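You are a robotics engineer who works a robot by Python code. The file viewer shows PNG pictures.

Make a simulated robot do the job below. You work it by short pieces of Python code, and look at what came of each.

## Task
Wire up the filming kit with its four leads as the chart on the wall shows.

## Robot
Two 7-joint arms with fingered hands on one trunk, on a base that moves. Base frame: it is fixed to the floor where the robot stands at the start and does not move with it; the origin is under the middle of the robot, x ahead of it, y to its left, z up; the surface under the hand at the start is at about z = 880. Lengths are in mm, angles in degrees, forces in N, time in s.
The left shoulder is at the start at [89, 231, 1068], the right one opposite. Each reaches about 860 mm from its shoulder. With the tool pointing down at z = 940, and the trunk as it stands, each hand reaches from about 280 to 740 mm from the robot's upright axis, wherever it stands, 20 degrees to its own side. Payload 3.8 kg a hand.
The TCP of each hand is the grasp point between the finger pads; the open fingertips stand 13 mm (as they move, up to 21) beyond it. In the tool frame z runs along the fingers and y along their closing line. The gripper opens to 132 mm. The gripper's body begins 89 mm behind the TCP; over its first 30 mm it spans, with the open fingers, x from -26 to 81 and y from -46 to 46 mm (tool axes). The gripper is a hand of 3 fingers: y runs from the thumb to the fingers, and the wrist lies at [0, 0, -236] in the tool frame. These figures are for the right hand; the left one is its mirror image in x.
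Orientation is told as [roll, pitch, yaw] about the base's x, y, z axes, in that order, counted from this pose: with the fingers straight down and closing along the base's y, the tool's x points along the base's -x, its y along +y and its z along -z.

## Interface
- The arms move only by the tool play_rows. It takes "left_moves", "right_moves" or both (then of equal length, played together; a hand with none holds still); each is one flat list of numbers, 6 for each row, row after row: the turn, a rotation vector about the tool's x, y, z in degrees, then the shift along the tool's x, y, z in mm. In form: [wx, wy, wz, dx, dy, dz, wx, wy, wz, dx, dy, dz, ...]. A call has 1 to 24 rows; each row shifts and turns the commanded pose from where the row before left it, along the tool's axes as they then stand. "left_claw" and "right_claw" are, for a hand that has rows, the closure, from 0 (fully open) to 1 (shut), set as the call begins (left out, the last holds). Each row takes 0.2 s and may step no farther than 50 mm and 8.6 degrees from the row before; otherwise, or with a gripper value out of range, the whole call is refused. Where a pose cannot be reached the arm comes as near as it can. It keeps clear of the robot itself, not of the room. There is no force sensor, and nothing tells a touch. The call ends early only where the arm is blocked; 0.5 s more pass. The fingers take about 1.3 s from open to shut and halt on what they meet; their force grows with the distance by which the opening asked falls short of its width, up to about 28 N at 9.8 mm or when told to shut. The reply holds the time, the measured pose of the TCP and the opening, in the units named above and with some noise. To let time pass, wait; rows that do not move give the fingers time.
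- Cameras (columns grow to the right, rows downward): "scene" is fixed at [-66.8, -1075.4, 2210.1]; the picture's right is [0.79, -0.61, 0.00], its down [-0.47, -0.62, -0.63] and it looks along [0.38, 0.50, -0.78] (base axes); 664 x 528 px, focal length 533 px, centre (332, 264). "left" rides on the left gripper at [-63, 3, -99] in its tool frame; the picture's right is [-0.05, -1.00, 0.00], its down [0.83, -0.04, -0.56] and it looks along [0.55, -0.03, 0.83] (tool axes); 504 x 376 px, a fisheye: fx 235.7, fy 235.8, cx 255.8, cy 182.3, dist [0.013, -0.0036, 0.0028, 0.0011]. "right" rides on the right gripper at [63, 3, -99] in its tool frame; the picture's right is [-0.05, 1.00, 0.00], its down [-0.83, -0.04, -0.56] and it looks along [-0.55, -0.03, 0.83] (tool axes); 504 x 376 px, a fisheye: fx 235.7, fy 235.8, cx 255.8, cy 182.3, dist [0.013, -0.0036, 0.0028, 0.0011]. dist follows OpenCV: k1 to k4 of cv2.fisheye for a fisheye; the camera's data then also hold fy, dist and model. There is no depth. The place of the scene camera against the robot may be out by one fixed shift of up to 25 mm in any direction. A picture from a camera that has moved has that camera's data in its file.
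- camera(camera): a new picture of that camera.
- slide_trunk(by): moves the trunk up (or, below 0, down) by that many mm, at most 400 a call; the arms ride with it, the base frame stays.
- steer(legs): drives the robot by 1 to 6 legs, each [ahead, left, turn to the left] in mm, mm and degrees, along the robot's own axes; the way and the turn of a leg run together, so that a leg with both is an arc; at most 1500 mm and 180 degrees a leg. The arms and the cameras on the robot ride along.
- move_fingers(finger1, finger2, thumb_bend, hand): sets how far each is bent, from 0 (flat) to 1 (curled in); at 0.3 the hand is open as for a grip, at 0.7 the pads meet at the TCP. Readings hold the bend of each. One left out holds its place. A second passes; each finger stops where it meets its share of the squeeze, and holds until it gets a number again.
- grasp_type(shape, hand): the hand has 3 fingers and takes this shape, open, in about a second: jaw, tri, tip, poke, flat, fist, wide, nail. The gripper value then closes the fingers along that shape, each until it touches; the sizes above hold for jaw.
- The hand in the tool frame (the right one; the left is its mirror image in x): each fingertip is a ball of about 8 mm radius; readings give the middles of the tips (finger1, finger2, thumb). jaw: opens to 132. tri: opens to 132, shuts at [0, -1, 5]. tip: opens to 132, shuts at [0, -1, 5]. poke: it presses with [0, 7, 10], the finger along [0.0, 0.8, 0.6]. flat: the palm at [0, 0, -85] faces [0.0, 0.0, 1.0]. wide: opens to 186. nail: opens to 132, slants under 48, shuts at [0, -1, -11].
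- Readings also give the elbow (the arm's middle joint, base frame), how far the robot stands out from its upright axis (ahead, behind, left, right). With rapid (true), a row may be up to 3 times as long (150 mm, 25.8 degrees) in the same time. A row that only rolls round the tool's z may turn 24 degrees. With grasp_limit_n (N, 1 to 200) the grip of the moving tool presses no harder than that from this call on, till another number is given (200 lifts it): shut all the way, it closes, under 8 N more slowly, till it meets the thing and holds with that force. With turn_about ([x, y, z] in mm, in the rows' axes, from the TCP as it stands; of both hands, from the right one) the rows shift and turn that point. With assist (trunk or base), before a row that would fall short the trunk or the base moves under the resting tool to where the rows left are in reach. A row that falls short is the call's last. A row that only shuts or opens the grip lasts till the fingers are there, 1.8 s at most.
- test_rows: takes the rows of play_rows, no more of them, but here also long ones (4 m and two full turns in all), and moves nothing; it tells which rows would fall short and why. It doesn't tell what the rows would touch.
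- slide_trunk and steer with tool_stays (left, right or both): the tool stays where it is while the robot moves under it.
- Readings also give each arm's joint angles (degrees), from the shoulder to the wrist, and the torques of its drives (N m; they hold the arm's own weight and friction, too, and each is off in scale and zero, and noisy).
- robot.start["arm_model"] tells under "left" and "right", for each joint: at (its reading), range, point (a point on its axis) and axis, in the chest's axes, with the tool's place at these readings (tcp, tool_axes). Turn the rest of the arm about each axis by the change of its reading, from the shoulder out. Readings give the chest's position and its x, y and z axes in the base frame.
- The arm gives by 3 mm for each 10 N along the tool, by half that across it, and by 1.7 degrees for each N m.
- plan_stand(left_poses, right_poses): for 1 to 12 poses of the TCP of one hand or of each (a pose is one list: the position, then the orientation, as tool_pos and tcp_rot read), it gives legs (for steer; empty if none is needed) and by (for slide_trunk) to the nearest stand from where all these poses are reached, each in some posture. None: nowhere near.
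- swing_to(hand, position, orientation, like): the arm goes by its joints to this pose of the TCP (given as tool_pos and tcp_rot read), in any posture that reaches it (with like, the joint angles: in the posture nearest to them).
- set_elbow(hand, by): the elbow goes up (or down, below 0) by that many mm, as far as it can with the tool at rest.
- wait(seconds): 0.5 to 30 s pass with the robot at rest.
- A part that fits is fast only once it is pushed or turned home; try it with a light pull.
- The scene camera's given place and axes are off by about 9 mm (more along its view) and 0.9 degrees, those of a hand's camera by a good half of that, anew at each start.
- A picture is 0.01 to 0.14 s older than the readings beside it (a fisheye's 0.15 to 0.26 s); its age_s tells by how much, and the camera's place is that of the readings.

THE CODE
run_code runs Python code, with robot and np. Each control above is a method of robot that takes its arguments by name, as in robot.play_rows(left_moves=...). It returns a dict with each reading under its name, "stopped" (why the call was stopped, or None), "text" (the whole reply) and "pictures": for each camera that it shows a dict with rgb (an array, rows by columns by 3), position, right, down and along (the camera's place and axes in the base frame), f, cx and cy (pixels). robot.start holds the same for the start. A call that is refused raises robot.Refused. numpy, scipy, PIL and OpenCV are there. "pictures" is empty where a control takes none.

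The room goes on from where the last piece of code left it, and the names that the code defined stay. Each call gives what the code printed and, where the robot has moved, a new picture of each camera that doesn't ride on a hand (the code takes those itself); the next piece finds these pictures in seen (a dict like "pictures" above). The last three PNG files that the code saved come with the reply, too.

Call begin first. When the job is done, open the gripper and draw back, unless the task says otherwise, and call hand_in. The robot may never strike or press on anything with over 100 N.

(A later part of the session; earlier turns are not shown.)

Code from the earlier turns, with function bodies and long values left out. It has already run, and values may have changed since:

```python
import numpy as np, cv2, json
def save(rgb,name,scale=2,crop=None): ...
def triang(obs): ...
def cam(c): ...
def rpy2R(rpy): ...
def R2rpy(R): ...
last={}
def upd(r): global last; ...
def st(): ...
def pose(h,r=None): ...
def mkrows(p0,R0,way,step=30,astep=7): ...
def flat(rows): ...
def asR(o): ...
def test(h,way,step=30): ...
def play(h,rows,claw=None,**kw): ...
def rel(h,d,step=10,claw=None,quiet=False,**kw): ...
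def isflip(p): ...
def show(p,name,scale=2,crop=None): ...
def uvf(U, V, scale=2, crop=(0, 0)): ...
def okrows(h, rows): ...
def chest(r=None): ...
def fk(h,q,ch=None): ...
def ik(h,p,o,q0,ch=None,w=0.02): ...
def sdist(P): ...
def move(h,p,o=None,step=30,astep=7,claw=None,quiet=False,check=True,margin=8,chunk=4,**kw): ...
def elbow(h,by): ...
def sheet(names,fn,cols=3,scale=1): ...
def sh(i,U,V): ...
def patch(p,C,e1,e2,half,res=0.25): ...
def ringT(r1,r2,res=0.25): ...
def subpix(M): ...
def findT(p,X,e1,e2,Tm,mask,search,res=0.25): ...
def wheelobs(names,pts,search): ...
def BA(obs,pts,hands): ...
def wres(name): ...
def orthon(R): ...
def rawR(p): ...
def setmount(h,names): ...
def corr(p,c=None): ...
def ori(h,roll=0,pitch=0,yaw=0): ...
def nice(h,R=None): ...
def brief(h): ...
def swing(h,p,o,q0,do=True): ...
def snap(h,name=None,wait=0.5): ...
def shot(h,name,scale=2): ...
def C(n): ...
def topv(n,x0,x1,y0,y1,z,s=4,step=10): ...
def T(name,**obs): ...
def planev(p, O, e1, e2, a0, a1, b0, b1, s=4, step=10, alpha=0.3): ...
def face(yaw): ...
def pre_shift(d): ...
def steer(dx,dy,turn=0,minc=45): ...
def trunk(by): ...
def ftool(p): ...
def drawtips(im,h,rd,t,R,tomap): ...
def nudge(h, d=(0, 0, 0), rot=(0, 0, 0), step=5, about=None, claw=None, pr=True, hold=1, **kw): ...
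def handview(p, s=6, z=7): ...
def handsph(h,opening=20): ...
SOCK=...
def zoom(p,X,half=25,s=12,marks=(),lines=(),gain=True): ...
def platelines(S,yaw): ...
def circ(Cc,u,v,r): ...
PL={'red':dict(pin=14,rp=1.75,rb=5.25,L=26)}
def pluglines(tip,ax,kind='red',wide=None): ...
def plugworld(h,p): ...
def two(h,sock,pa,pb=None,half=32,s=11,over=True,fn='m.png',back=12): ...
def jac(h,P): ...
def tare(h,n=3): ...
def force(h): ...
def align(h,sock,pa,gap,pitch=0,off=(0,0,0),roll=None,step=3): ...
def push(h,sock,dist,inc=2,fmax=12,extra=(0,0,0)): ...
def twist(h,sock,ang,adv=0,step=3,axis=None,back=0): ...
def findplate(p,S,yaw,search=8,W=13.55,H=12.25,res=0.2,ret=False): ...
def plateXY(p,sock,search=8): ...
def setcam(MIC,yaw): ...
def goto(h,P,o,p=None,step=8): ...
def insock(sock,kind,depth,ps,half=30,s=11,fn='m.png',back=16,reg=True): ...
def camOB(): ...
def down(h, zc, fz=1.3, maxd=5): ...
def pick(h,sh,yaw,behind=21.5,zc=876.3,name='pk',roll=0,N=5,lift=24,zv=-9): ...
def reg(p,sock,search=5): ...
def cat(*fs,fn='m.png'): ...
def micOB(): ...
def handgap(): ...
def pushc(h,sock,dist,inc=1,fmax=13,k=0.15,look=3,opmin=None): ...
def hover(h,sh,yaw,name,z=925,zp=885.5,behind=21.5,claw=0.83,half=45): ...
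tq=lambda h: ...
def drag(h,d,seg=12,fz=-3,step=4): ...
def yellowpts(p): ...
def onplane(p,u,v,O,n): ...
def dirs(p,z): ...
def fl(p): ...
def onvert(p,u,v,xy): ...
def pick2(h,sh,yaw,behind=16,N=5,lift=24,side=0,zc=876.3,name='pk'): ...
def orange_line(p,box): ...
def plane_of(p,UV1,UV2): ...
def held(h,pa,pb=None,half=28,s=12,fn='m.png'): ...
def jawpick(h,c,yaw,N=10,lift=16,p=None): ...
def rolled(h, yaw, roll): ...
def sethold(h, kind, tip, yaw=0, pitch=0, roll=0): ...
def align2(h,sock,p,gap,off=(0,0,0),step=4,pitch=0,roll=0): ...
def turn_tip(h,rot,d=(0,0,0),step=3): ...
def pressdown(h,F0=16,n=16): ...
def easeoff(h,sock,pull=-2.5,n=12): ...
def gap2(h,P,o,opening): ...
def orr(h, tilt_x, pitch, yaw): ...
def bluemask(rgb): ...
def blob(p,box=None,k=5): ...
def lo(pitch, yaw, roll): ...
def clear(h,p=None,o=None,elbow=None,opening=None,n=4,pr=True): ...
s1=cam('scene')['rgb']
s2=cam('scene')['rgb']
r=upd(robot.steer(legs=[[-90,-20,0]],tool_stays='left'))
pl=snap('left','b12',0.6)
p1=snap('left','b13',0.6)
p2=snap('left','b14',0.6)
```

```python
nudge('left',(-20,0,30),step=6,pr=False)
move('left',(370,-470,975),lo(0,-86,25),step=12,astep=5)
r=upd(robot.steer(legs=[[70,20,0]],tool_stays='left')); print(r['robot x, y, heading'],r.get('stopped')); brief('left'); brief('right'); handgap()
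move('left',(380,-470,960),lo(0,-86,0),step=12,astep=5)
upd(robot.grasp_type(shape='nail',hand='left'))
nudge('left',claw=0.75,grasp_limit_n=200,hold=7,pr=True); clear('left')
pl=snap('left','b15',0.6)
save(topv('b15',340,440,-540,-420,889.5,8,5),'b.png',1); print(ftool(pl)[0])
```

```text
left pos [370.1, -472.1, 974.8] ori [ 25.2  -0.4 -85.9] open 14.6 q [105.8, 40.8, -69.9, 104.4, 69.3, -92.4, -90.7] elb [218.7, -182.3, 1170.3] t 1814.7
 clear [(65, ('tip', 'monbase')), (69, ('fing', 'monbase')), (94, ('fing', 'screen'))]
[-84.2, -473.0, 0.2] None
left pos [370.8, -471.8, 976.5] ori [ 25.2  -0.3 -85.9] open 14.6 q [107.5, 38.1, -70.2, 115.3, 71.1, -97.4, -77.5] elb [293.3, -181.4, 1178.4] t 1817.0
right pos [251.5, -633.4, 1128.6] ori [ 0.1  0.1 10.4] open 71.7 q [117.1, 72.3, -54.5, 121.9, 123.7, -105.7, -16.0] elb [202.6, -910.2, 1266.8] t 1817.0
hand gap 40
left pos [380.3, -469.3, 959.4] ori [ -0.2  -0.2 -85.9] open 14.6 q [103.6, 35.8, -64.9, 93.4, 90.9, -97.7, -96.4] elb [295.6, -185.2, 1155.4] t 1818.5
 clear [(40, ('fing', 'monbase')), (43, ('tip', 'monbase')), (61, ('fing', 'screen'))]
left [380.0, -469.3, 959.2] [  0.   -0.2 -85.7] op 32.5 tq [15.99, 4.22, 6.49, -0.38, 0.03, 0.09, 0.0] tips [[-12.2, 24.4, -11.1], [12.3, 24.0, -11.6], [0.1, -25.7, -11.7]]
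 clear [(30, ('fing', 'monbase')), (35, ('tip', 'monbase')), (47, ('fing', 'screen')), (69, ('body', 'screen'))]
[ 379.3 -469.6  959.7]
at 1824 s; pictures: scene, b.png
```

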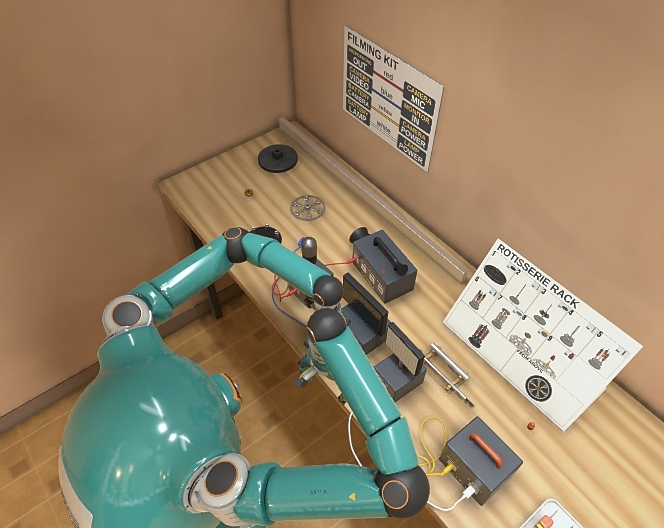

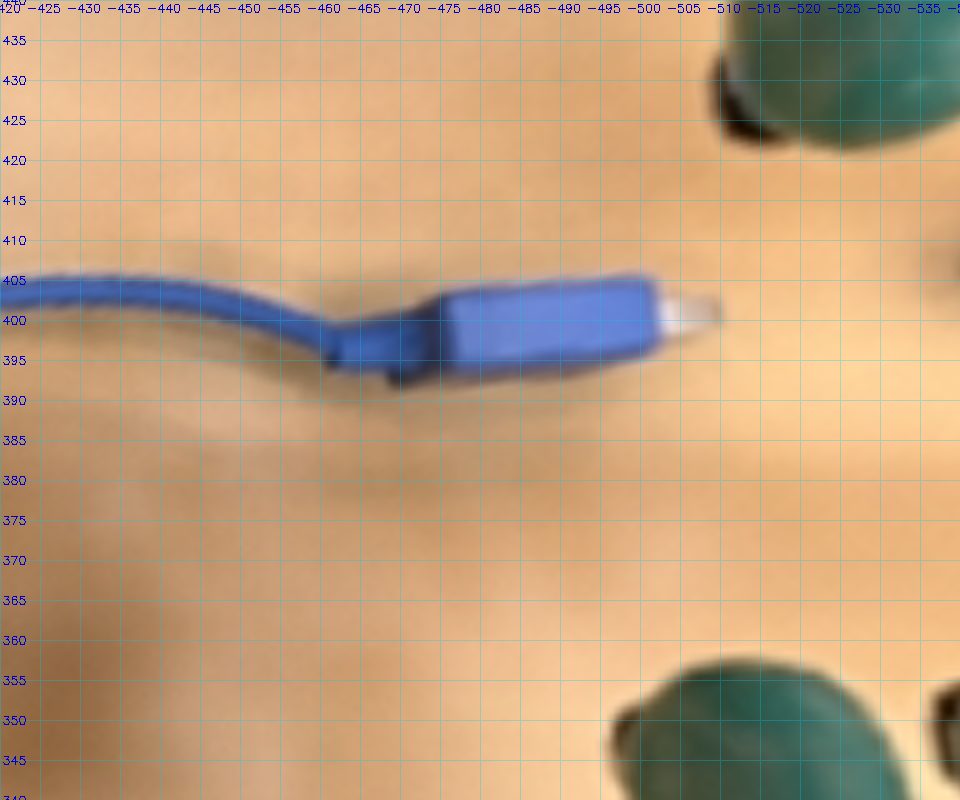

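```python
upd(robot.grasp_type(shape='jaw',hand='left')) if clear('left',opening=132,pr=False)[0][0]>5 else print('too near',clear('left',opening=132,pr=False))
print(last['left_shape'],last['left_opening'])
nudge('left',claw=0.47,grasp_limit_n=200,hold=5)
o=ori('left',0,0,-85)
move('left',(371,-486.5,930),o,step=10)
pl=snap('left','b16',0.6); t,R=ftool(pl); print('thumb',t+R@np.array(last['left_fingertips'][2]))
save(topv('b16',340,440,-540,-420,900,8,5),'b.png',1)
```

```text
too near [(-4, ('tip', 'monbase')), (11, ('fing', 'monbase')), (18, ('fing', 'screen')), (25, ('tip', 'screen'))]
nail 32.5
left [379.9, -469.3, 959.2] [  0.   -0.2 -85.7] op 69.8 tq [16.05, 4.25, 6.47, -0.35, 0.03, 0.08, 0.0] tips [[-12.1, 43.0, 3.6], [11.4, 42.1, 3.8], [-0.2, -44.0, 2.9]]
left pos [370.3, -486.9, 930.0] ori [  0.   -0.2 -85.3] open 69.8 q [101.7, 32.9, -66.8, 93.8, 88.0, -95.6, -93.6] elb [299.5, -198.5, 1136.9] t 1826.9
 clear [(16, ('fing', 'monbase')), (24, ('tip', 'monbase')), (55, ('fing', 'screen'))]
thumb [ 413.8 -482.9  927.3]
at 1828 s; pictures: scene, b.png
```

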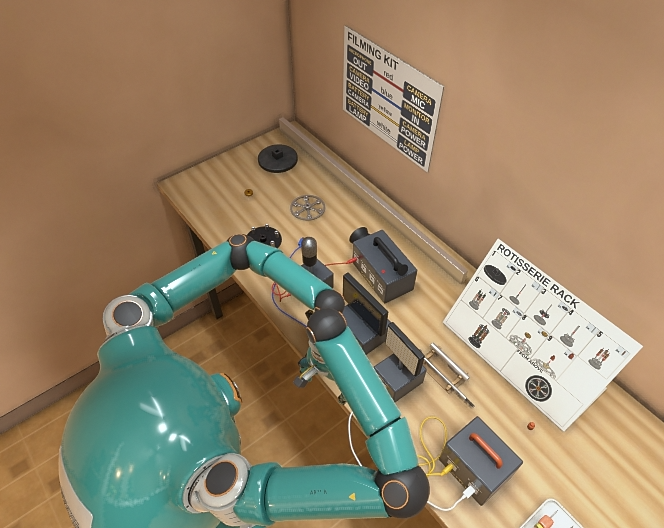

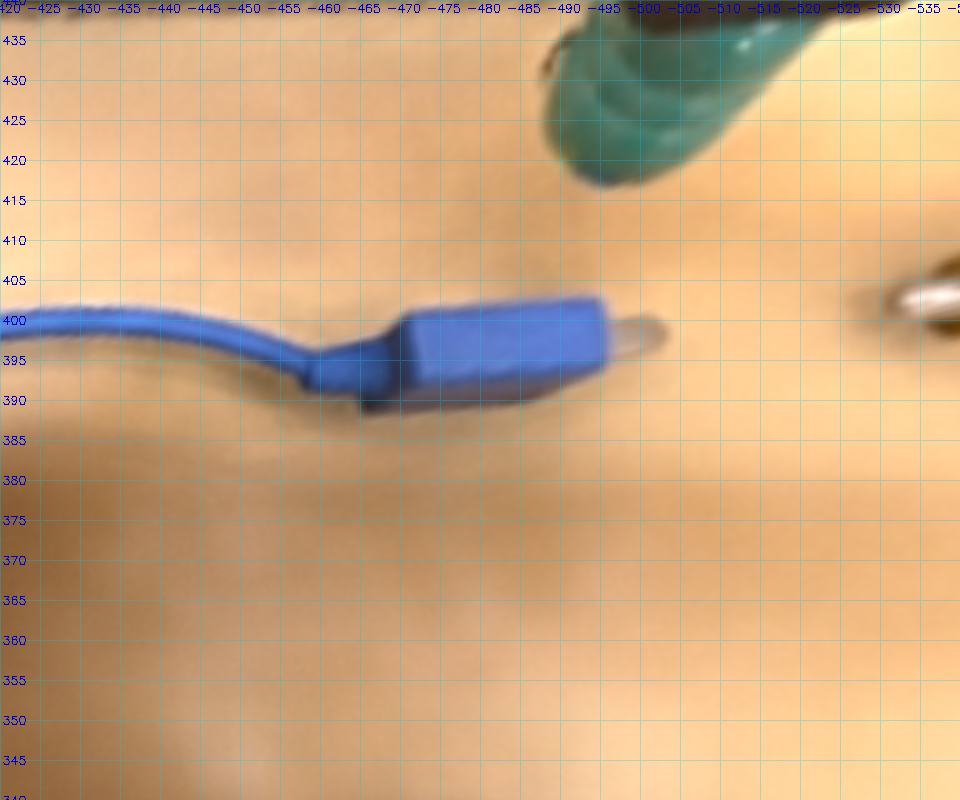

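```python
nudge('left',(1,0,-29),step=6)
nudge('left',(-22,-1.5,0),step=3)
pl=snap('left','b17',0.8)
save(topv('b17',340,440,-540,-420,889.5,8,5),'b.png',1); print(ftool(pl)[0])
```

```text
left [372.5, -486.4, 902.0] [  0.   -0.3 -85.3] op 69.8 tq [15.57, 4.43, 6.35, 0.19, -0.02, 0.15, 0.0] tips [[-12.1, 43.0, 3.6], [11.4, 42.1, 3.8], [-0.2, -44.0, 2.9]]
left [350.2, -489.3, 901.5] [  0.1  -0.3 -85.3] op 69.8 tq [15.11, 4.29, 6.53, 0.13, 0.07, 0.07, 0.0] tips [[-12.1, 43.0, 3.6], [11.4, 42.1, 3.8], [-0.2, -44.0, 2.9]]
[ 350.1 -488.7  901.3]
at 1832 s; pictures: scene, b.png
```

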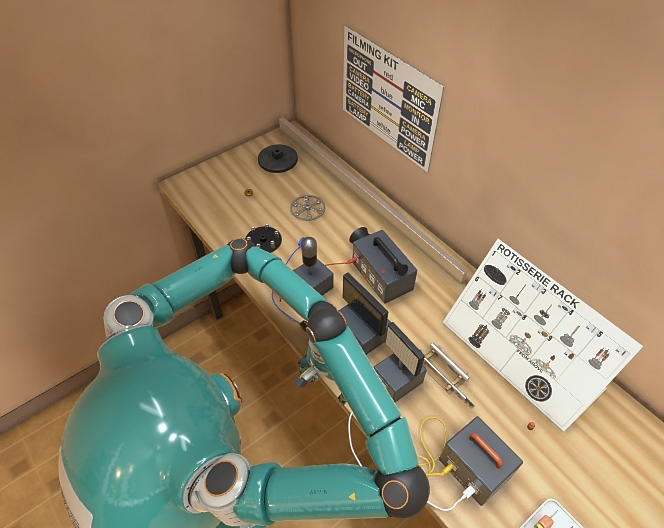

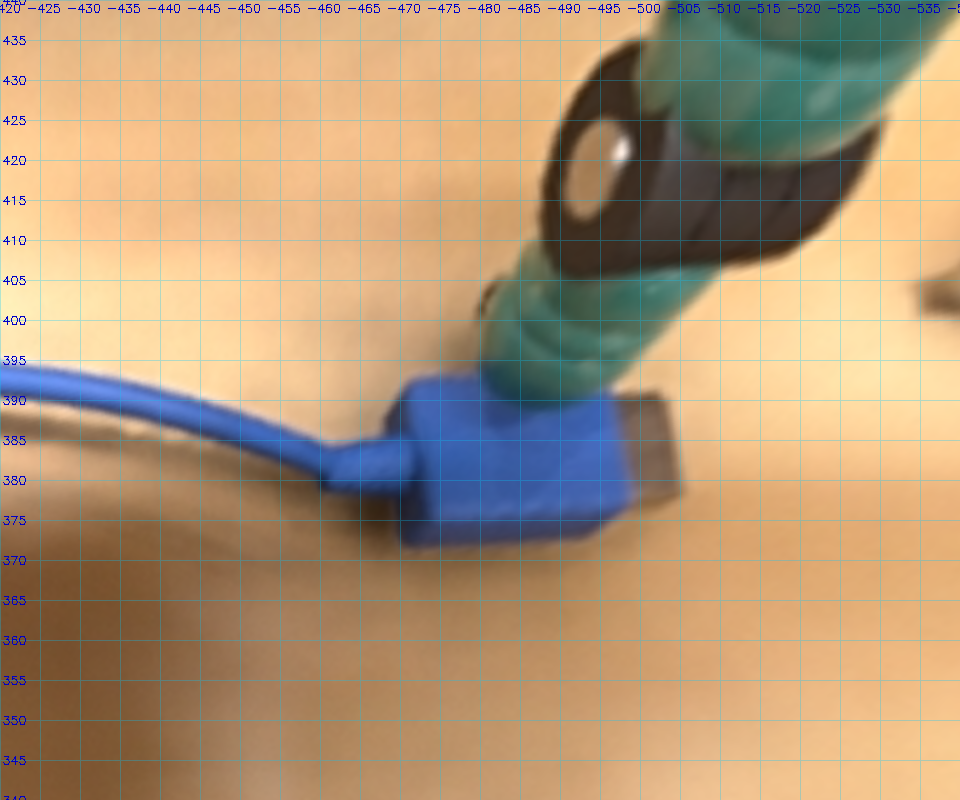

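```python
nudge('left',(-12,-1,0),step=3,pr=False)
upd(robot.wait(seconds=1))
nudge('left',(0,0,28),step=5,pr=False)
nudge('left',claw=0.73,hold=6)
move('left',(381,-476,925),ori('left',0,0,-86),step=10)
pl=snap('left','b18',0.8)
save(topv('b18',340,440,-540,-420,889.5,8,5),'b.png',1); print(ftool(pl)[0])
```

```text
left [337.1, -489.1, 930.4] [  0.   -0.3 -85.3] op 34.8 tq [15.37, 3.89, 6.49, -0.13, 0.03, 0.09, 0.01] tips [[-12.2, 24.5, -11.2], [11.6, 26.4, -10.9], [-0.4, -27.0, -12.5]]
left pos [382.7, -476.0, 924.5] ori [ -0.1   0.2 -85.8] open 34.8 q [100.9, 33.8, -67.2, 92.1, 87.5, -95.2, -96.7] elb [297.2, -193.4, 1135.3] t 1839.2
 clear [(11, ('fing', 'monbase')), (24, ('tip', 'monbase')), (44, ('fing', 'screen'))]
[ 381.7 -476.7  924.9]
at 1840 s; pictures: scene, b.png
```

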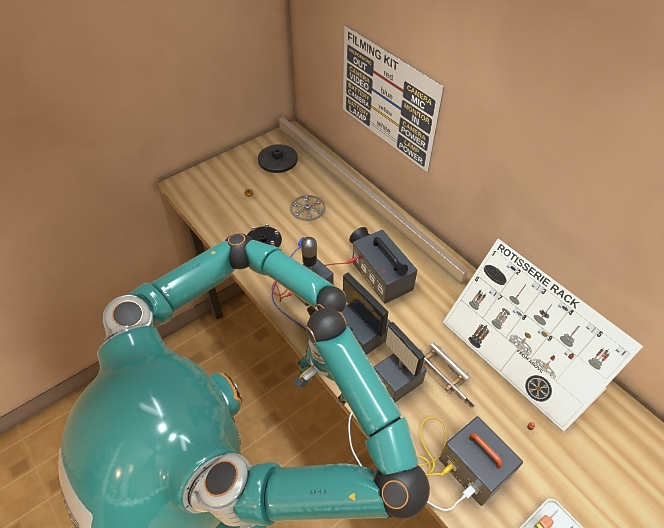

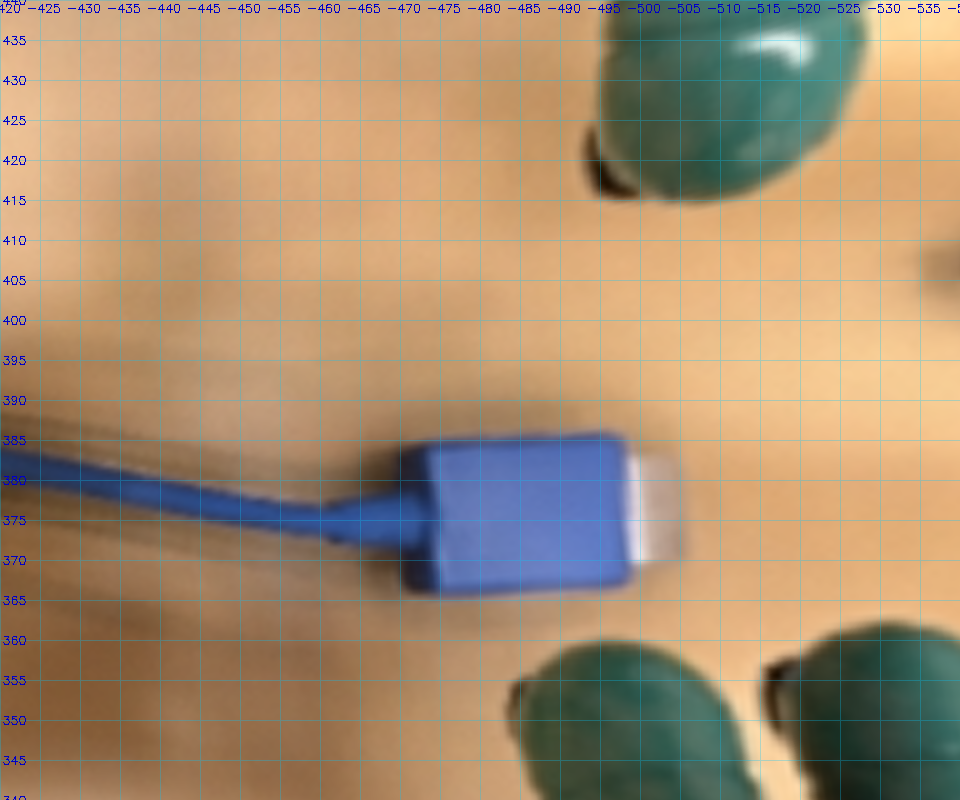

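```python
PL['hdmi']={'pin':8.7,'L':25,'sh':(13.8,4.4),'bd':(19.3,9.5)}
move('right',(250,-700,1130),ori('right',0,0,10),step=20)
nudge('left',claw=0.76,hold=5)
pc=pick2('left',(376.4,-498.7),-87,behind=19.5,N=6,lift=12)
```

```text
right pos [250.3, -700.4, 1130.2] ori [ 0.2  0.1 10.3] open 71.7 q [111.5, 84.6, -50.6, 123.5, 124.6, -108.0, -26.7] elb [147.2, -961.3, 1258.1] t 1841.2
 clear [(205, ('tip', 'lamppanel')), (208, ('fing', 'lamppanel')), (222, ('hbox', 'lamppanel'))]
left [382.2, -476.2, 924.8] [ -0.1   0.3 -85.8] op 30.0 tq [16.06, 4.26, 6.48, -0.08, 0.04, 0.07, 0.02] tips [[-11.1, 23.4, -11.6], [11.7, 22.6, -10.7], [0.2, -24.0, -12.4]]
 clear [(11, ('fing', 'monbase')), (34, ('tip', 'monbase')), (55, ('body', 'monbase'))]
 clear [(11, ('fing', 'monbase')), (34, ('tip', 'monbase')), (46, ('body', 'monbase'))]
touch [374.7, -479.0, 877.4] [ 0.1 -0.1 -2.2]
left [375.2, -479.9, 876.5] [  0.3  -0.1 -86.9] op 13.5 tq [15.58, 4.11, 6.26, 0.04, -0.08, 0.08, -0.01] tips [[-11.3, 11.6, -12.4], [12.0, 15.2, -11.0], [0.4, -17.3, -12.9]]
left [374.3, -480.7, 888.3] [  0.3  -0.1 -86.8] op 12.7 tq [16.25, 4.32, 6.58, 0.31, 0.02, 0.04, 0.05] tips [[-11.8, 11.2, -10.7], [12.0, 15.2, -11.0], [0.4, -17.3, -12.9]]
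at 1854 s; pictures: scene, m.png
```

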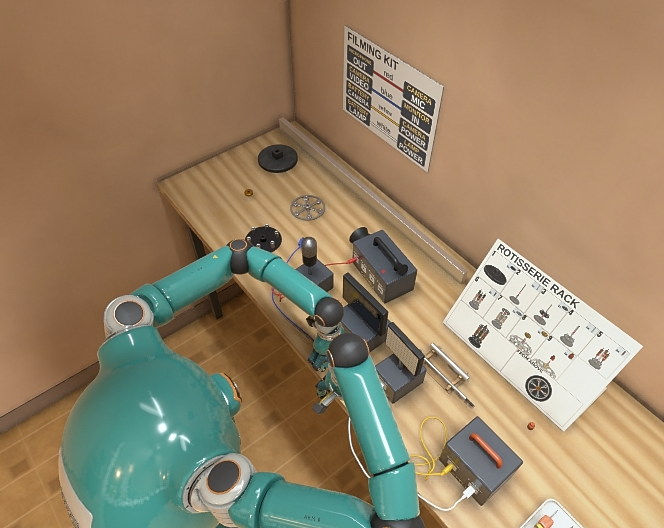

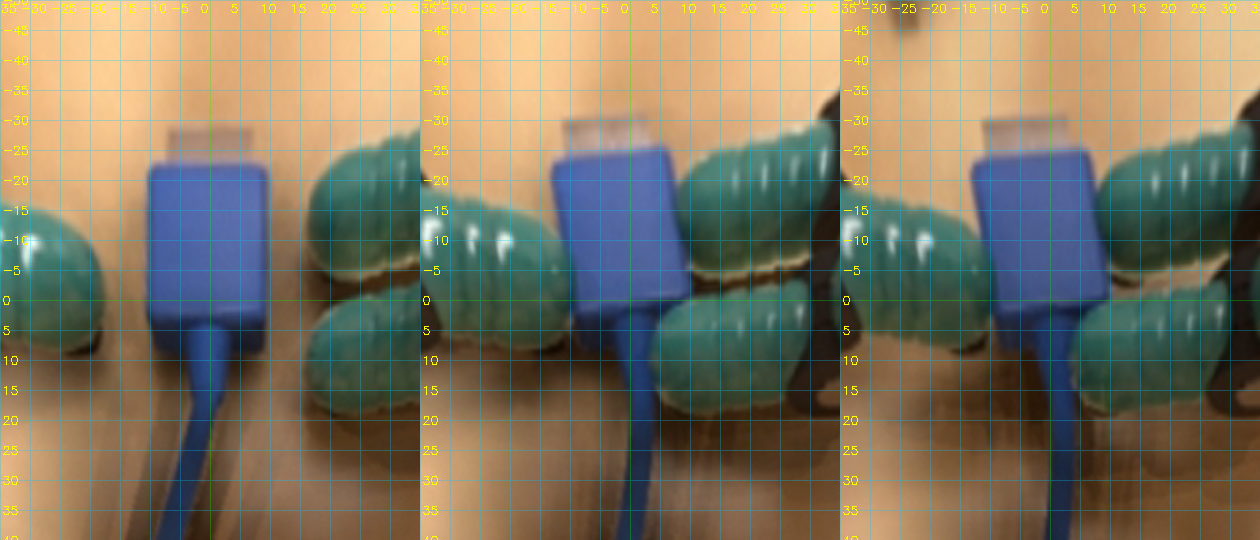

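```python
sethold('left','hdmi',(30.3,-4.3,-7.7),yaw=7.5)
move('left',(378,-470,945),ori('left',0,0,-80),step=8)
move('left',(385,-445,950),ori('left',0,0,-45),step=8,astep=4); pa=snap('left','b19',0.6)
move('left',(400,-428,935),ori('left',0,0,-6.5),step=8,astep=4); pl=snap('left','b20',0.6); handgap()
save(np.hstack([handview(p,6,-8.5) for p in (pc,pa,pl)]),'m.png',1)
save(pl['rgb'][::-1,::-1].copy(),'a.png',2)
```

```text
left pos [378.9, -468.7, 945.2] ori [ -0.1   0.2 -79.9] open 12.7 q [102.6, 35.8, -65.8, 94.0, 89.6, -96.9, -90.2] elb [296.9, -184.4, 1145.2] t 1856.4
 clear [(32, ('fing', 'monbase')), (40, ('tip', 'monbase')), (53, ('fing', 'screen'))]
left pos [385.7, -444.3, 949.4] ori [ -0.4  -0.2 -45. ] open 12.7 q [101.4, 39.5, -65.2, 95.5, 90.3, -96.7, -57.8] elb [291.9, -159.9, 1150.9] t 1858.7
 clear [(37, ('fing', 'monbase')), (42, ('tip', 'monbase')), (60, ('fing', 'screen'))]
left pos [398.5, -429.6, 935.5] ori [ 0.4 -0.1 -6.3] open 12.7 q [99.3, 40.5, -65.1, 94.1, 88.2, -96.6, -22.2] elb [289.2, -154.0, 1139.2] t 1862.2
 clear [(37, ('tip', 'monbase')), (39, ('fing', 'monbase')), (46, ('hbox', 'screen'))]
hand gap 197
at 1863 s; pictures: scene, m.png, a.png
```

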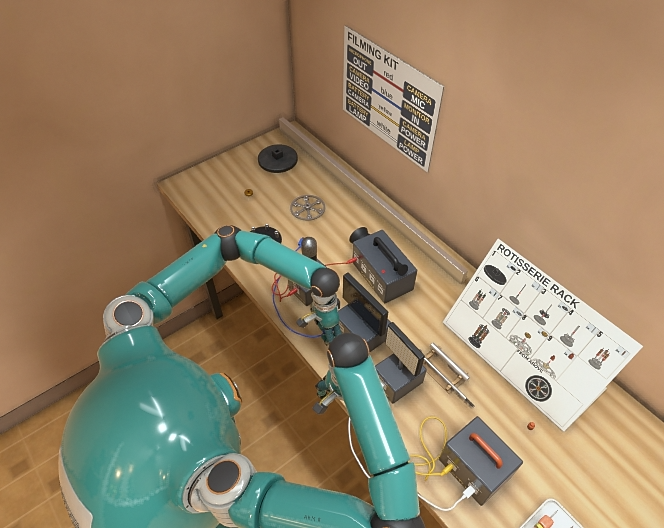

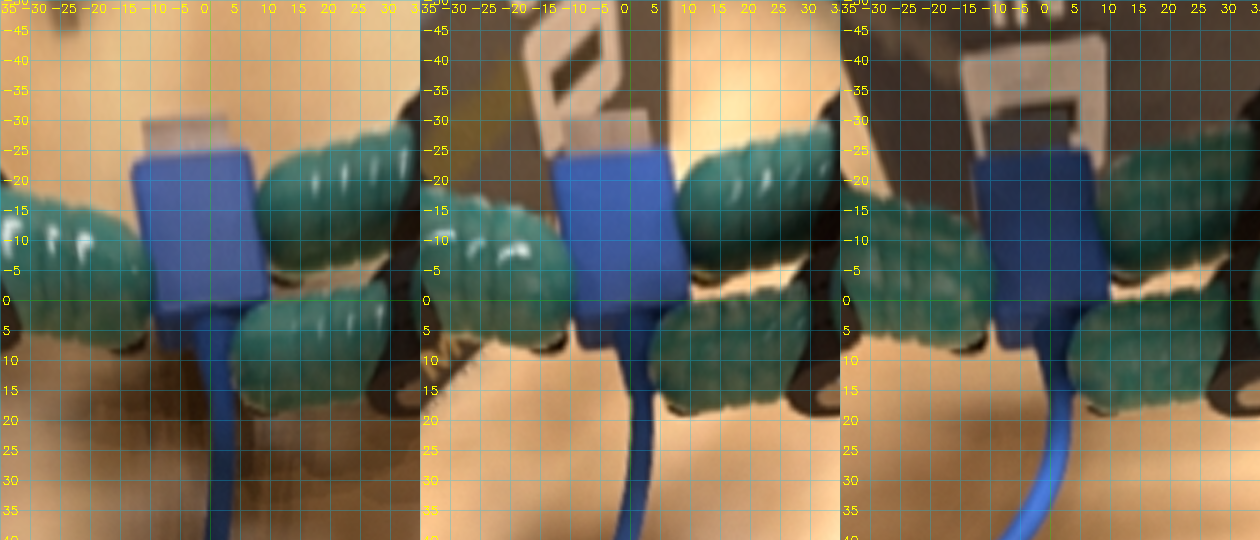

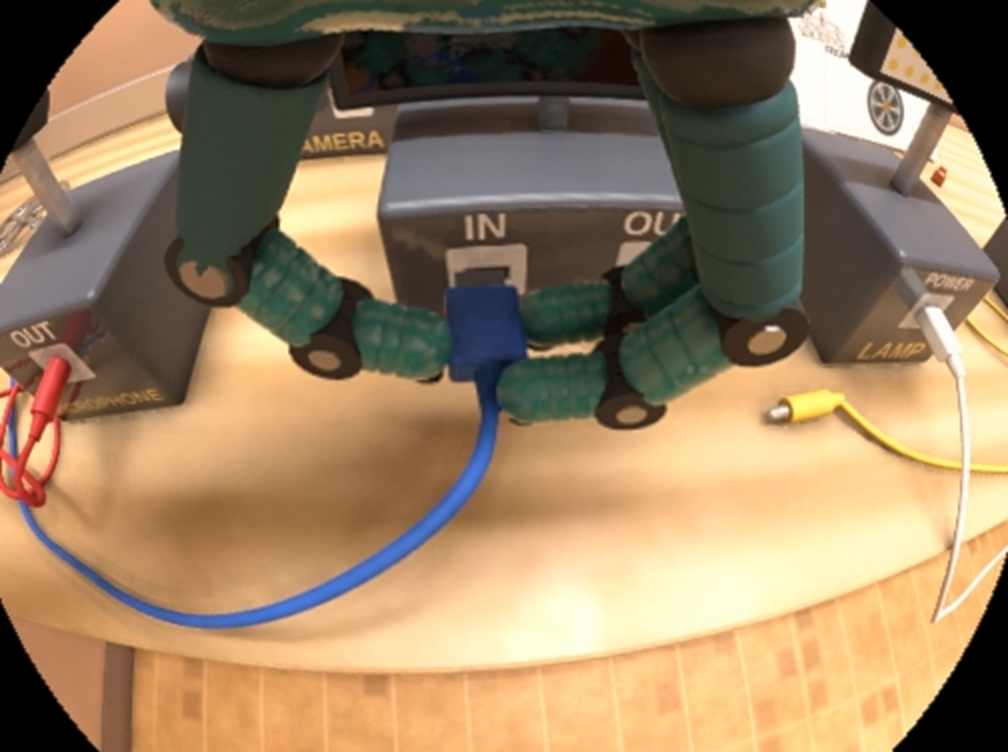

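```python
X=plateXY(pl,'IN',5)
align2('left','IN',pl,gap=12)
pl=snap('left','b21',0.6); X=plateXY(pl,'IN',5)
W=[((330,-660,1100),ori('right',0,-15,55)),((385,-590,1020),ori('right',0,-33,90)),((398,-560,985),ori('right',0,-36,97))]
print(test('right',W)[:200])
for P,o in W: print(round(gap2('right',P,o,72)),clear('right',P,o,False,72,n=3,pr=False))
```

```text
IN shift [-0.2  1.2] score 3.8 [ 451.7 -431.6  923.8]
shift [ 11.9  -3.5 -19.5] turn [-0.3  0.1 -0.1] to [ 410.4 -432.9  916.1]
IN shift [-0.3  1.4] score 4.1 [ 451.4 -431.5  923.8]
every row is in reach
right fingertips at the last pose, as now bent (base frame): [[355.0, -573.0, 974.0], [354.0, -554.0, 988.0], [445.0, -554.0, 982.0]]
173 [(82, ('fing', 'lamppanel')), (85, ('tip', 'lamppanel')), (149, ('tip', 'lampbase'))]
96 [(9, ('fing', 'lamppanel')), (19, ('tip', 'lamppanel')), (37, ('body', 'lamppanel'))]
54 [(-7, ('fing', 'lamppanel')), (11, ('body', 'lamppanel')), (17, ('tip', 'lamppanel'))]
at 1865 s; pictures: scene
```

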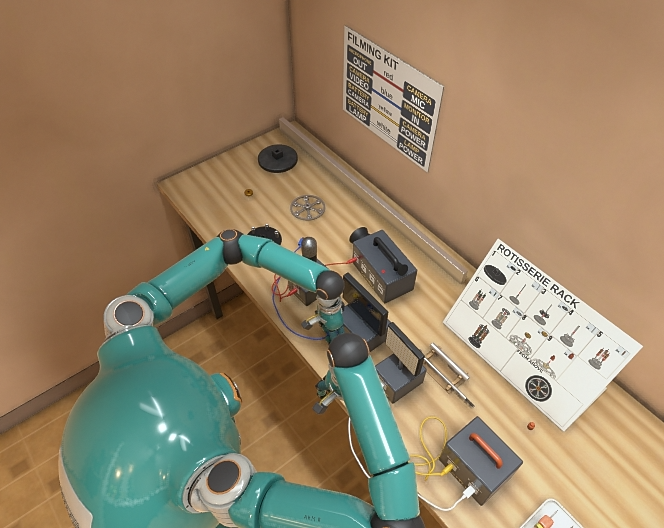

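```python
SOCK['IN']=(np.array([451.8,-431.5,923.8]),1.0)
align2('left','IN',pl,gap=3.5)
p2=snap('left','b22',0.8)
a=two('left','IN',pl,None,half=24,s=13,back=4,fn='a.png')
a=two('left','IN',p2,None,half=24,s=13,back=4,fn='b.png')
a=two('left','IN',p2,None,half=24,s=13,back=4,fn='m.png',over=False)
from PIL import Image
save(np.hstack([np.array(Image.open(f))[...,:3] for f in ('a.png','b.png','m.png')]),'m.png',1)
import os; os.remove('a.png'); os.remove('b.png')
```

```text
shift [ 7.1 -0.   0.4] turn [ 0.  -0.3  0. ] to [ 417.7 -432.4  916.1]
tip [ 441.3 -431.5  923.2] ax [1.0, 0.017, -0.005]
tip [ 448.1 -431.9  923.4] ax [1.0, 0.019, 0.007]
tip [ 448.1 -431.9  923.4] ax [1.0, 0.019, 0.007]
at 1866 s; pictures: scene, m.png
```

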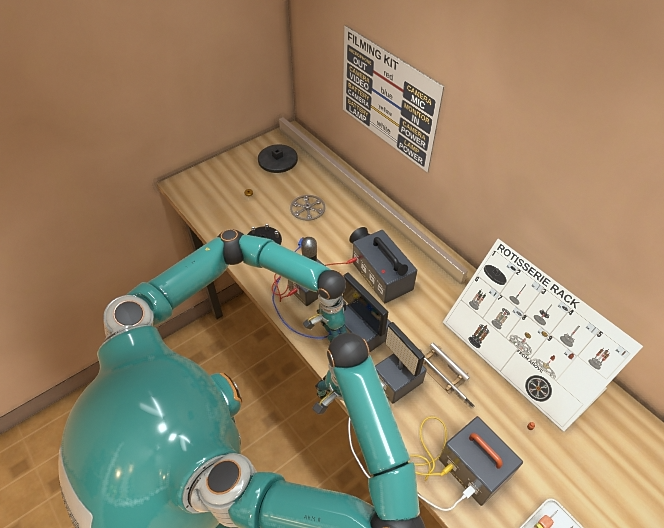

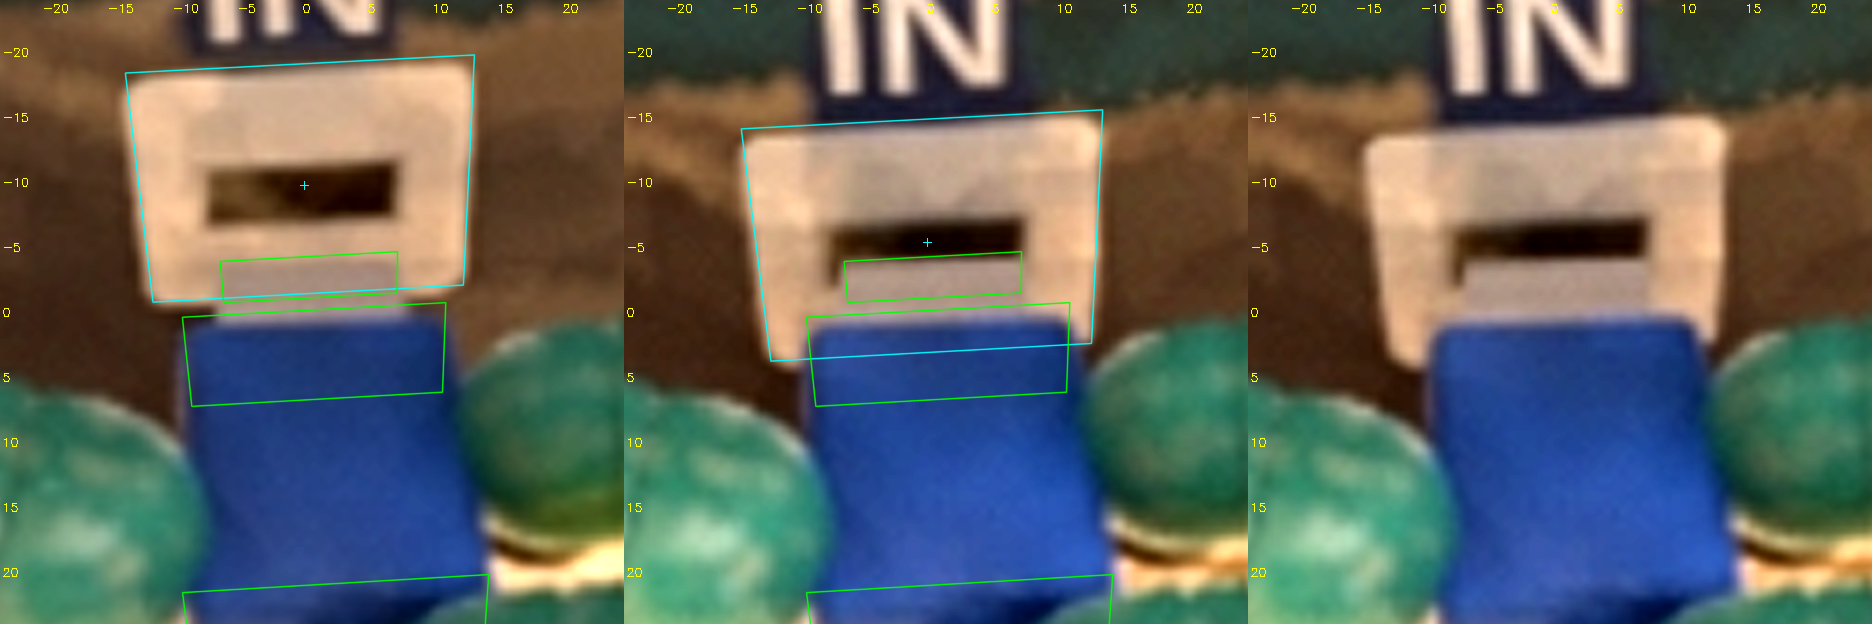

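```python
nudge('left',(0,0.5,0),pr=False,hold=2)
tare('left')
push('left','IN',9,inc=1,fmax=2.8)
p2=snap('left','b23',0.8)
a=two('left','IN',p2,None,half=24,s=13,back=4,fn='m.png',over=False)
```

```text
s 1.0 moved 1.7 F [0.  0.  0.2] op 12.7
s 2.0 moved 3.8 F [0.9 0.  0.3] op 12.7
s 3.0 moved 3.7 F [0.8 0.1 0. ] op 12.6
s 4.0 moved 4.3 F [2.  0.1 0.1] op 12.6
s 5.0 moved 3.8 F [2.8 0.1 0.1] op 12.6
tip [ 451.9 -431.3  923.7] ax [1.0, 0.019, 0.007]
at 1872 s; pictures: scene, m.png
```

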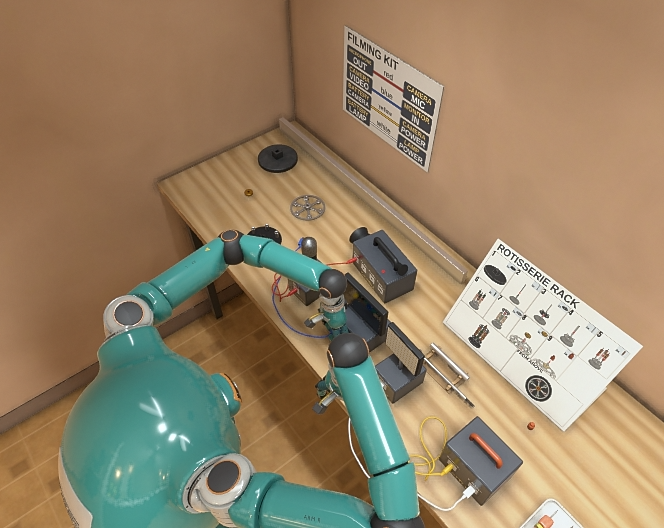

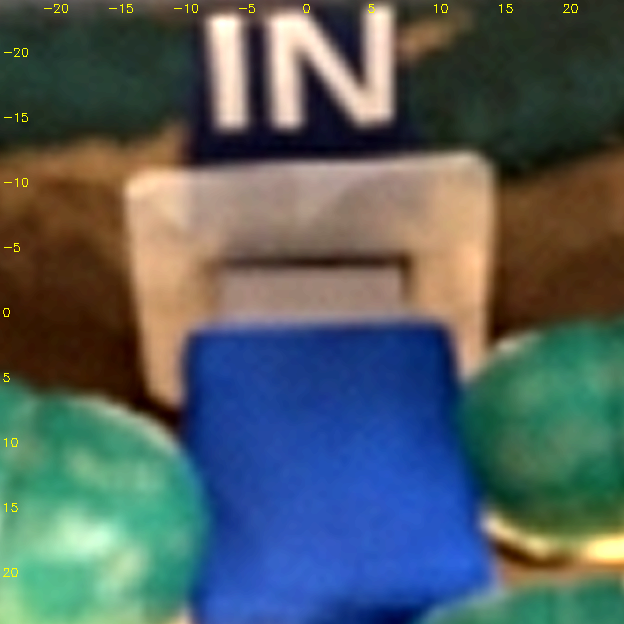

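```python
nudge('left',(0,-0.4,-0.2),pr=False,hold=2)
nudge('left',claw=1.0,grasp_limit_n=12,hold=3); print(force('left'))
p1=snap('left','b24',0.6)
pushc('left','IN',5,inc=1,fmax=5.8,look=100)
p2=snap('left','b25',0.8)
a=two('left','IN',p2,p1,half=24,s=13,back=4,fn='m.png',over=False)
```

```text
left [421.6, -432.4, 915.9] [ 0.1 -0.5 -6.3] op 11.4 tq [16.95, 4.95, 6.65, -0.38, -0.42, 0.47, -0.02] tips [[-12.3, 10.4, -12.2], [12.0, 15.2, -11.0], [-0.2, -15.6, -11.8]]
[ 2.4 -0.7 -0.4]
s 1.0 moved 1.4 F [ 4.2 -0.7 -0.2] op 11.4
s 2.0 moved 1.4 F [ 4.2 -0.9 -0.3] op 11.4
s 3.0 moved 1.8 F [ 5.4 -0.6  0.1] op 11.4
s 4.0 moved 2.6 F [ 7.1 -0.9 -0.1] op 11.3
tip [ 454.4 -431.1  924.7] ax [1.0, 0.016, 0.008]
at 1877 s; pictures: scene, m.png
```

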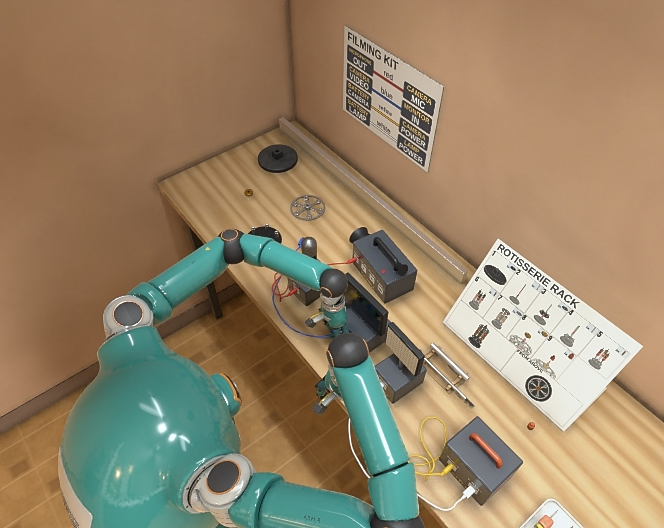

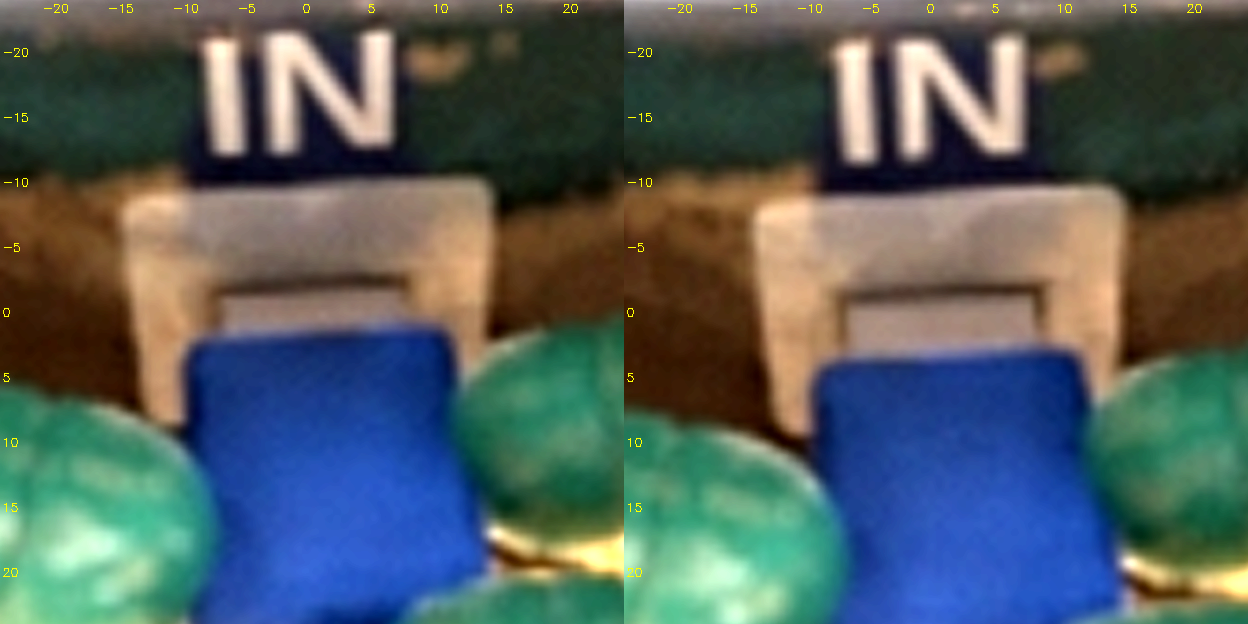

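```python
nudge('left',(-2,0,0),pr=False,hold=2); print(force('left'))
upd(robot.grasp_type(shape='nail',hand='right')); nudge('right',claw=1.0,grasp_limit_n=200,hold=7,pr=False)
for y in (-500,-515):
  for yaw in (-10,5,20):
    for pitch,tx in ((0,10),(10,10),(10,20)):
        o=orr('right',tx,pitch,yaw); P=(504,y,1071)
        ok=test('right',[((380,-680,1160),ori('right',0,0,10)),((P[0],P[1]-40,1150),o),(P,o)])[:21]
        print(y,yaw,pitch,tx,round(gap2('right',P,o,0)),clear('right',P,o,False,0,n=3,pr=False)[2:],ok)
```

```text
[ 4.1 -0.2 -0.1]
-500 -10 0 10 23 [(15, ('fing', 'lamppanel'))] every row is in reach
-500 -10 10 10 37 [(13, ('fing', 'lamppanel'))] every row is in reach
-500 -10 10 20 41 [(3, ('fing', 'lamppanel'))] every row is in reach
-500 5 0 10 20 [(14, ('fing', 'lamppanel'))] every row is in reach
-500 5 10 10 27 [(15, ('fing', 'lamppanel'))] every row is in reach
-500 5 10 20 29 [(5, ('fing', 'lamppanel'))] every row is in reach
-500 20 0 10 12 [(18, ('fing', 'lamppanel'))] every row is in reach
-500 20 10 10 17 [(24, ('fing', 'lamppanel'))] every row is in reach
-500 20 10 20 20 [(16, ('fing', 'lamppanel'))] every row is in reach
-515 -10 0 10 36 [(6, ('fing', 'lamppanel'))] every row is in reach
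-515 -10 10 10 44 [(4, ('fing', 'lamppanel'))] every row is in reach
-515 -10 10 20 48 [(-1, ('fing', 'screen'))] every row is in reach
-515 5 0 10 27 [(5, ('fing', 'lamppanel'))] every row is in reach
-515 5 10 10 33 [(6, ('fing', 'lamppanel'))] every row is in reach
-515 5 10 20 37 [(-1, ('fing', 'screen'))] every row is in reach
-515 20 0 10 21 [(9, ('fing', 'lamppanel'))] every row is in reach
-515 20 10 10 24 [(13, ('fing', 'lamppanel'))] every row is in reach
-515 20 10 20 29 [(9, ('fing', 'lamppanel'))] every row is in reach
at 1886 s; pictures: scene
```

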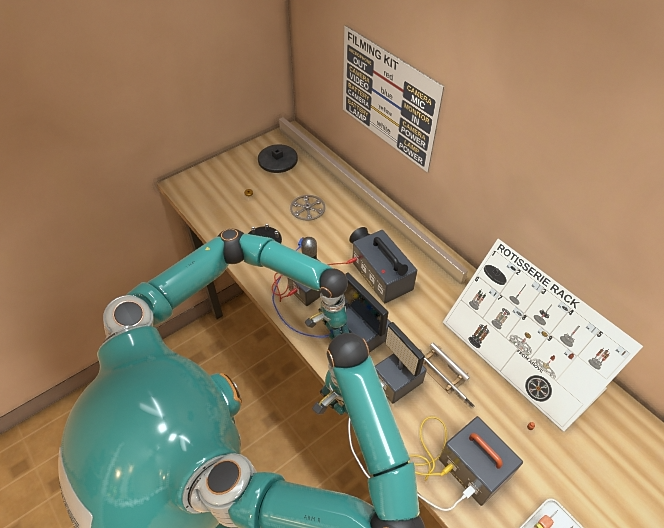

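```python
o1=orr('right',10,10,-12)
print(gap2('right',(504,-488,1071),o1,0),gap2('right',(504,-490,1100),o1,0))
move('right',(380,-680,1160),ori('right',0,0,0),step=20)
move('right',(504,-560,1150),o1,step=18); handgap()
move('right',(504,-490,1095),o1,step=10); handgap()
pr=snap('right','r20',0.6); print(force('left'))
save(pr['rgb'][::-1,::-1].copy(),'a.png',2); save(topv('r20',470,540,-560,-380,1074,5,10),'b.png',1); print(ftool(pr)[0])
```

```text
27.251120646484353 33.63389525059948
right pos [380.8, -680.2, 1158.9] ori [-0.2 -0.2 -0.4] open 0.0 q [126.9, 71.1, -74.1, 93.6, 115.8, -107.1, -34.3] elb [199.2, -893.3, 1294.8] t 1890.0
 clear [(96, ('tip', 'lamppanel')), (100, ('fing', 'lamppanel')), (168, ('body', 'lamppanel'))]
right pos [503.6, -558.8, 1152.1] ori [  9.9  12.  -10.1] open 0.0 q [126.8, 32.6, -75.3, 28.2, 114.2, -112.8, -47.6] elb [277.9, -700.6, 1274.9] t 1892.5
 clear [(59, ('tip', 'lamppanel')), (61, ('fing', 'lamppanel')), (81, ('tip', 'screen'))]
hand gap 74
right pos [502.8, -490.1, 1094.3] ori [  9.9  11.9 -10.1] open 0.0 q [124.8, 27.6, -79.0, 33.0, 117.9, -104.1, -41.3] elb [285.9, -675.6, 1249.2] t 1894.8
 clear [(22, ('tip', 'screen')), (24, ('fing', 'screen')), (37, ('fing', 'lamppanel'))]
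hand gap 32
[ 2.3 -1.   0.2]
[ 502.6 -490.4 1094.4]
at 1896 s; pictures: scene, a.png, b.png
```

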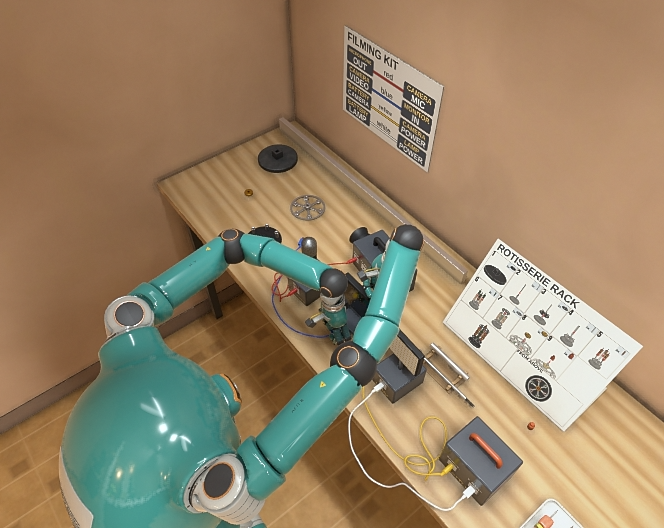

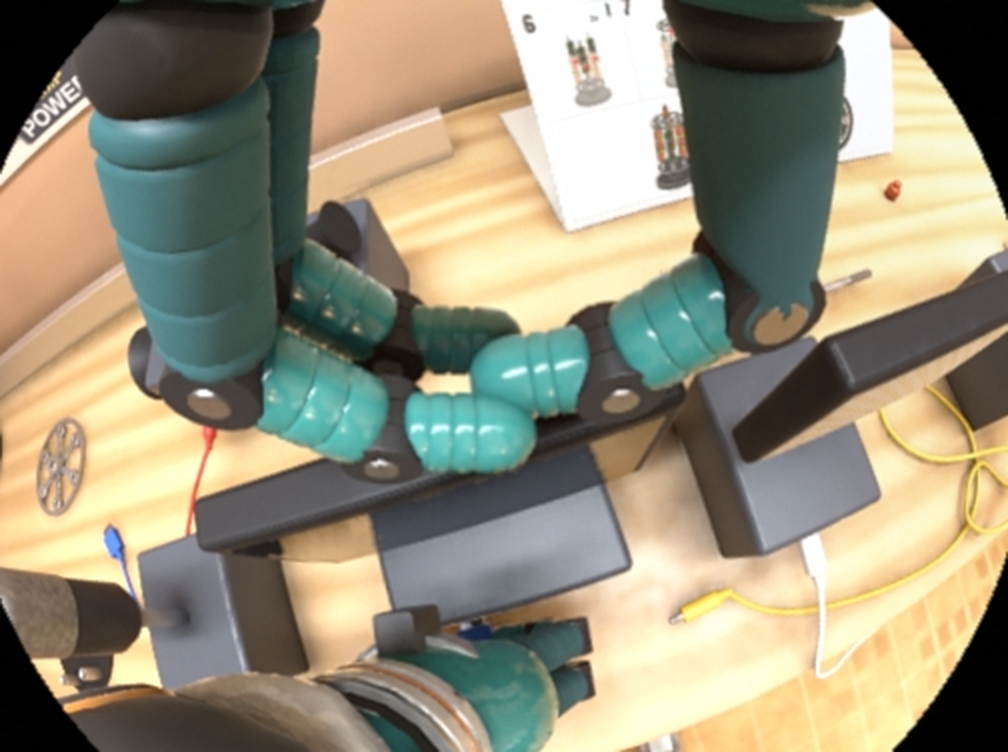

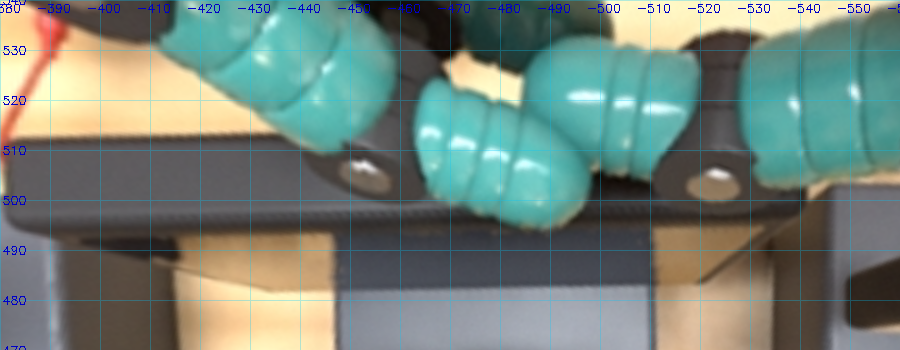

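```python
nudge('right',(1.5,0,-13),step=4,pr=False)
pressdown('right',15); handgap()
print('left F',force('left'))
nudge('left',claw=1.0,grasp_limit_n=20,hold=3)
p1=snap('left','b26',0.6)
pushc('left','IN',16,inc=1.4,fmax=16,look=100)
print('right F',force('right'))
p2=snap('left','b27',0.8)
a=two('left','IN',p2,p1,half=26,s=12,back=8,fn='m.png',over=False)
```

```text
press [504.2, -488.5, 1070.8] [ -1.1   0.2 -17.1]
hand gap 27
left F [-1.  -0.9 -0.9]
left [424.5, -432.1, 917.2] [ 0.  -0.5 -6.3] op 9.6 tq [16.72, 3.73, 6.52, 0.43, 0.34, 0.38, -0.03] tips [[-12.0, 10.3, -12.2], [12.7, 13.6, -10.2], [0.0, -15.0, -10.8]]
s 1.4 moved 0.1 F [ 2.7 -1.8 -1.2] op 9.5
s 2.8 moved -1.0 F [ 5.7 -2.   0. ] op 9.5
s 4.2 moved -0.6 F [ 8.1 -1.9  0.2] op 9.6
s 5.6 moved 0.5 F [ 9.1 -1.2  0.1] op 9.6
s 7.0 moved 2.4 F [11.9 -1.6  0.2] op 9.5
s 8.4 moved 1.6 F [14.1 -1.8 -0.8] op 9.6
s 9.8 moved 4.9 F [ 9.6 -0.3 -1.6] op 9.6
s 11.2 moved 5.1 F [13.1 -0.3 -1.9] op 9.6
s 12.6 moved 5.2 F [13.3 -0.5 -0.5] op 9.5
s 14.0 moved 9.1 F [12.  -2.5 -2.8] op 9.5
s 15.4 moved 9.2 F [13.9 -1.5 -2.1] op 9.5
s 16.8 moved 10.0 F [15.5 -1.2 -0.8] op 9.5
right F [ -4.9   0.7 -14.1]
tip [ 464.9 -429.3  924.8] ax [1.0, 0.011, -0.001]
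at 1916 s; pictures: scene, m.png
```

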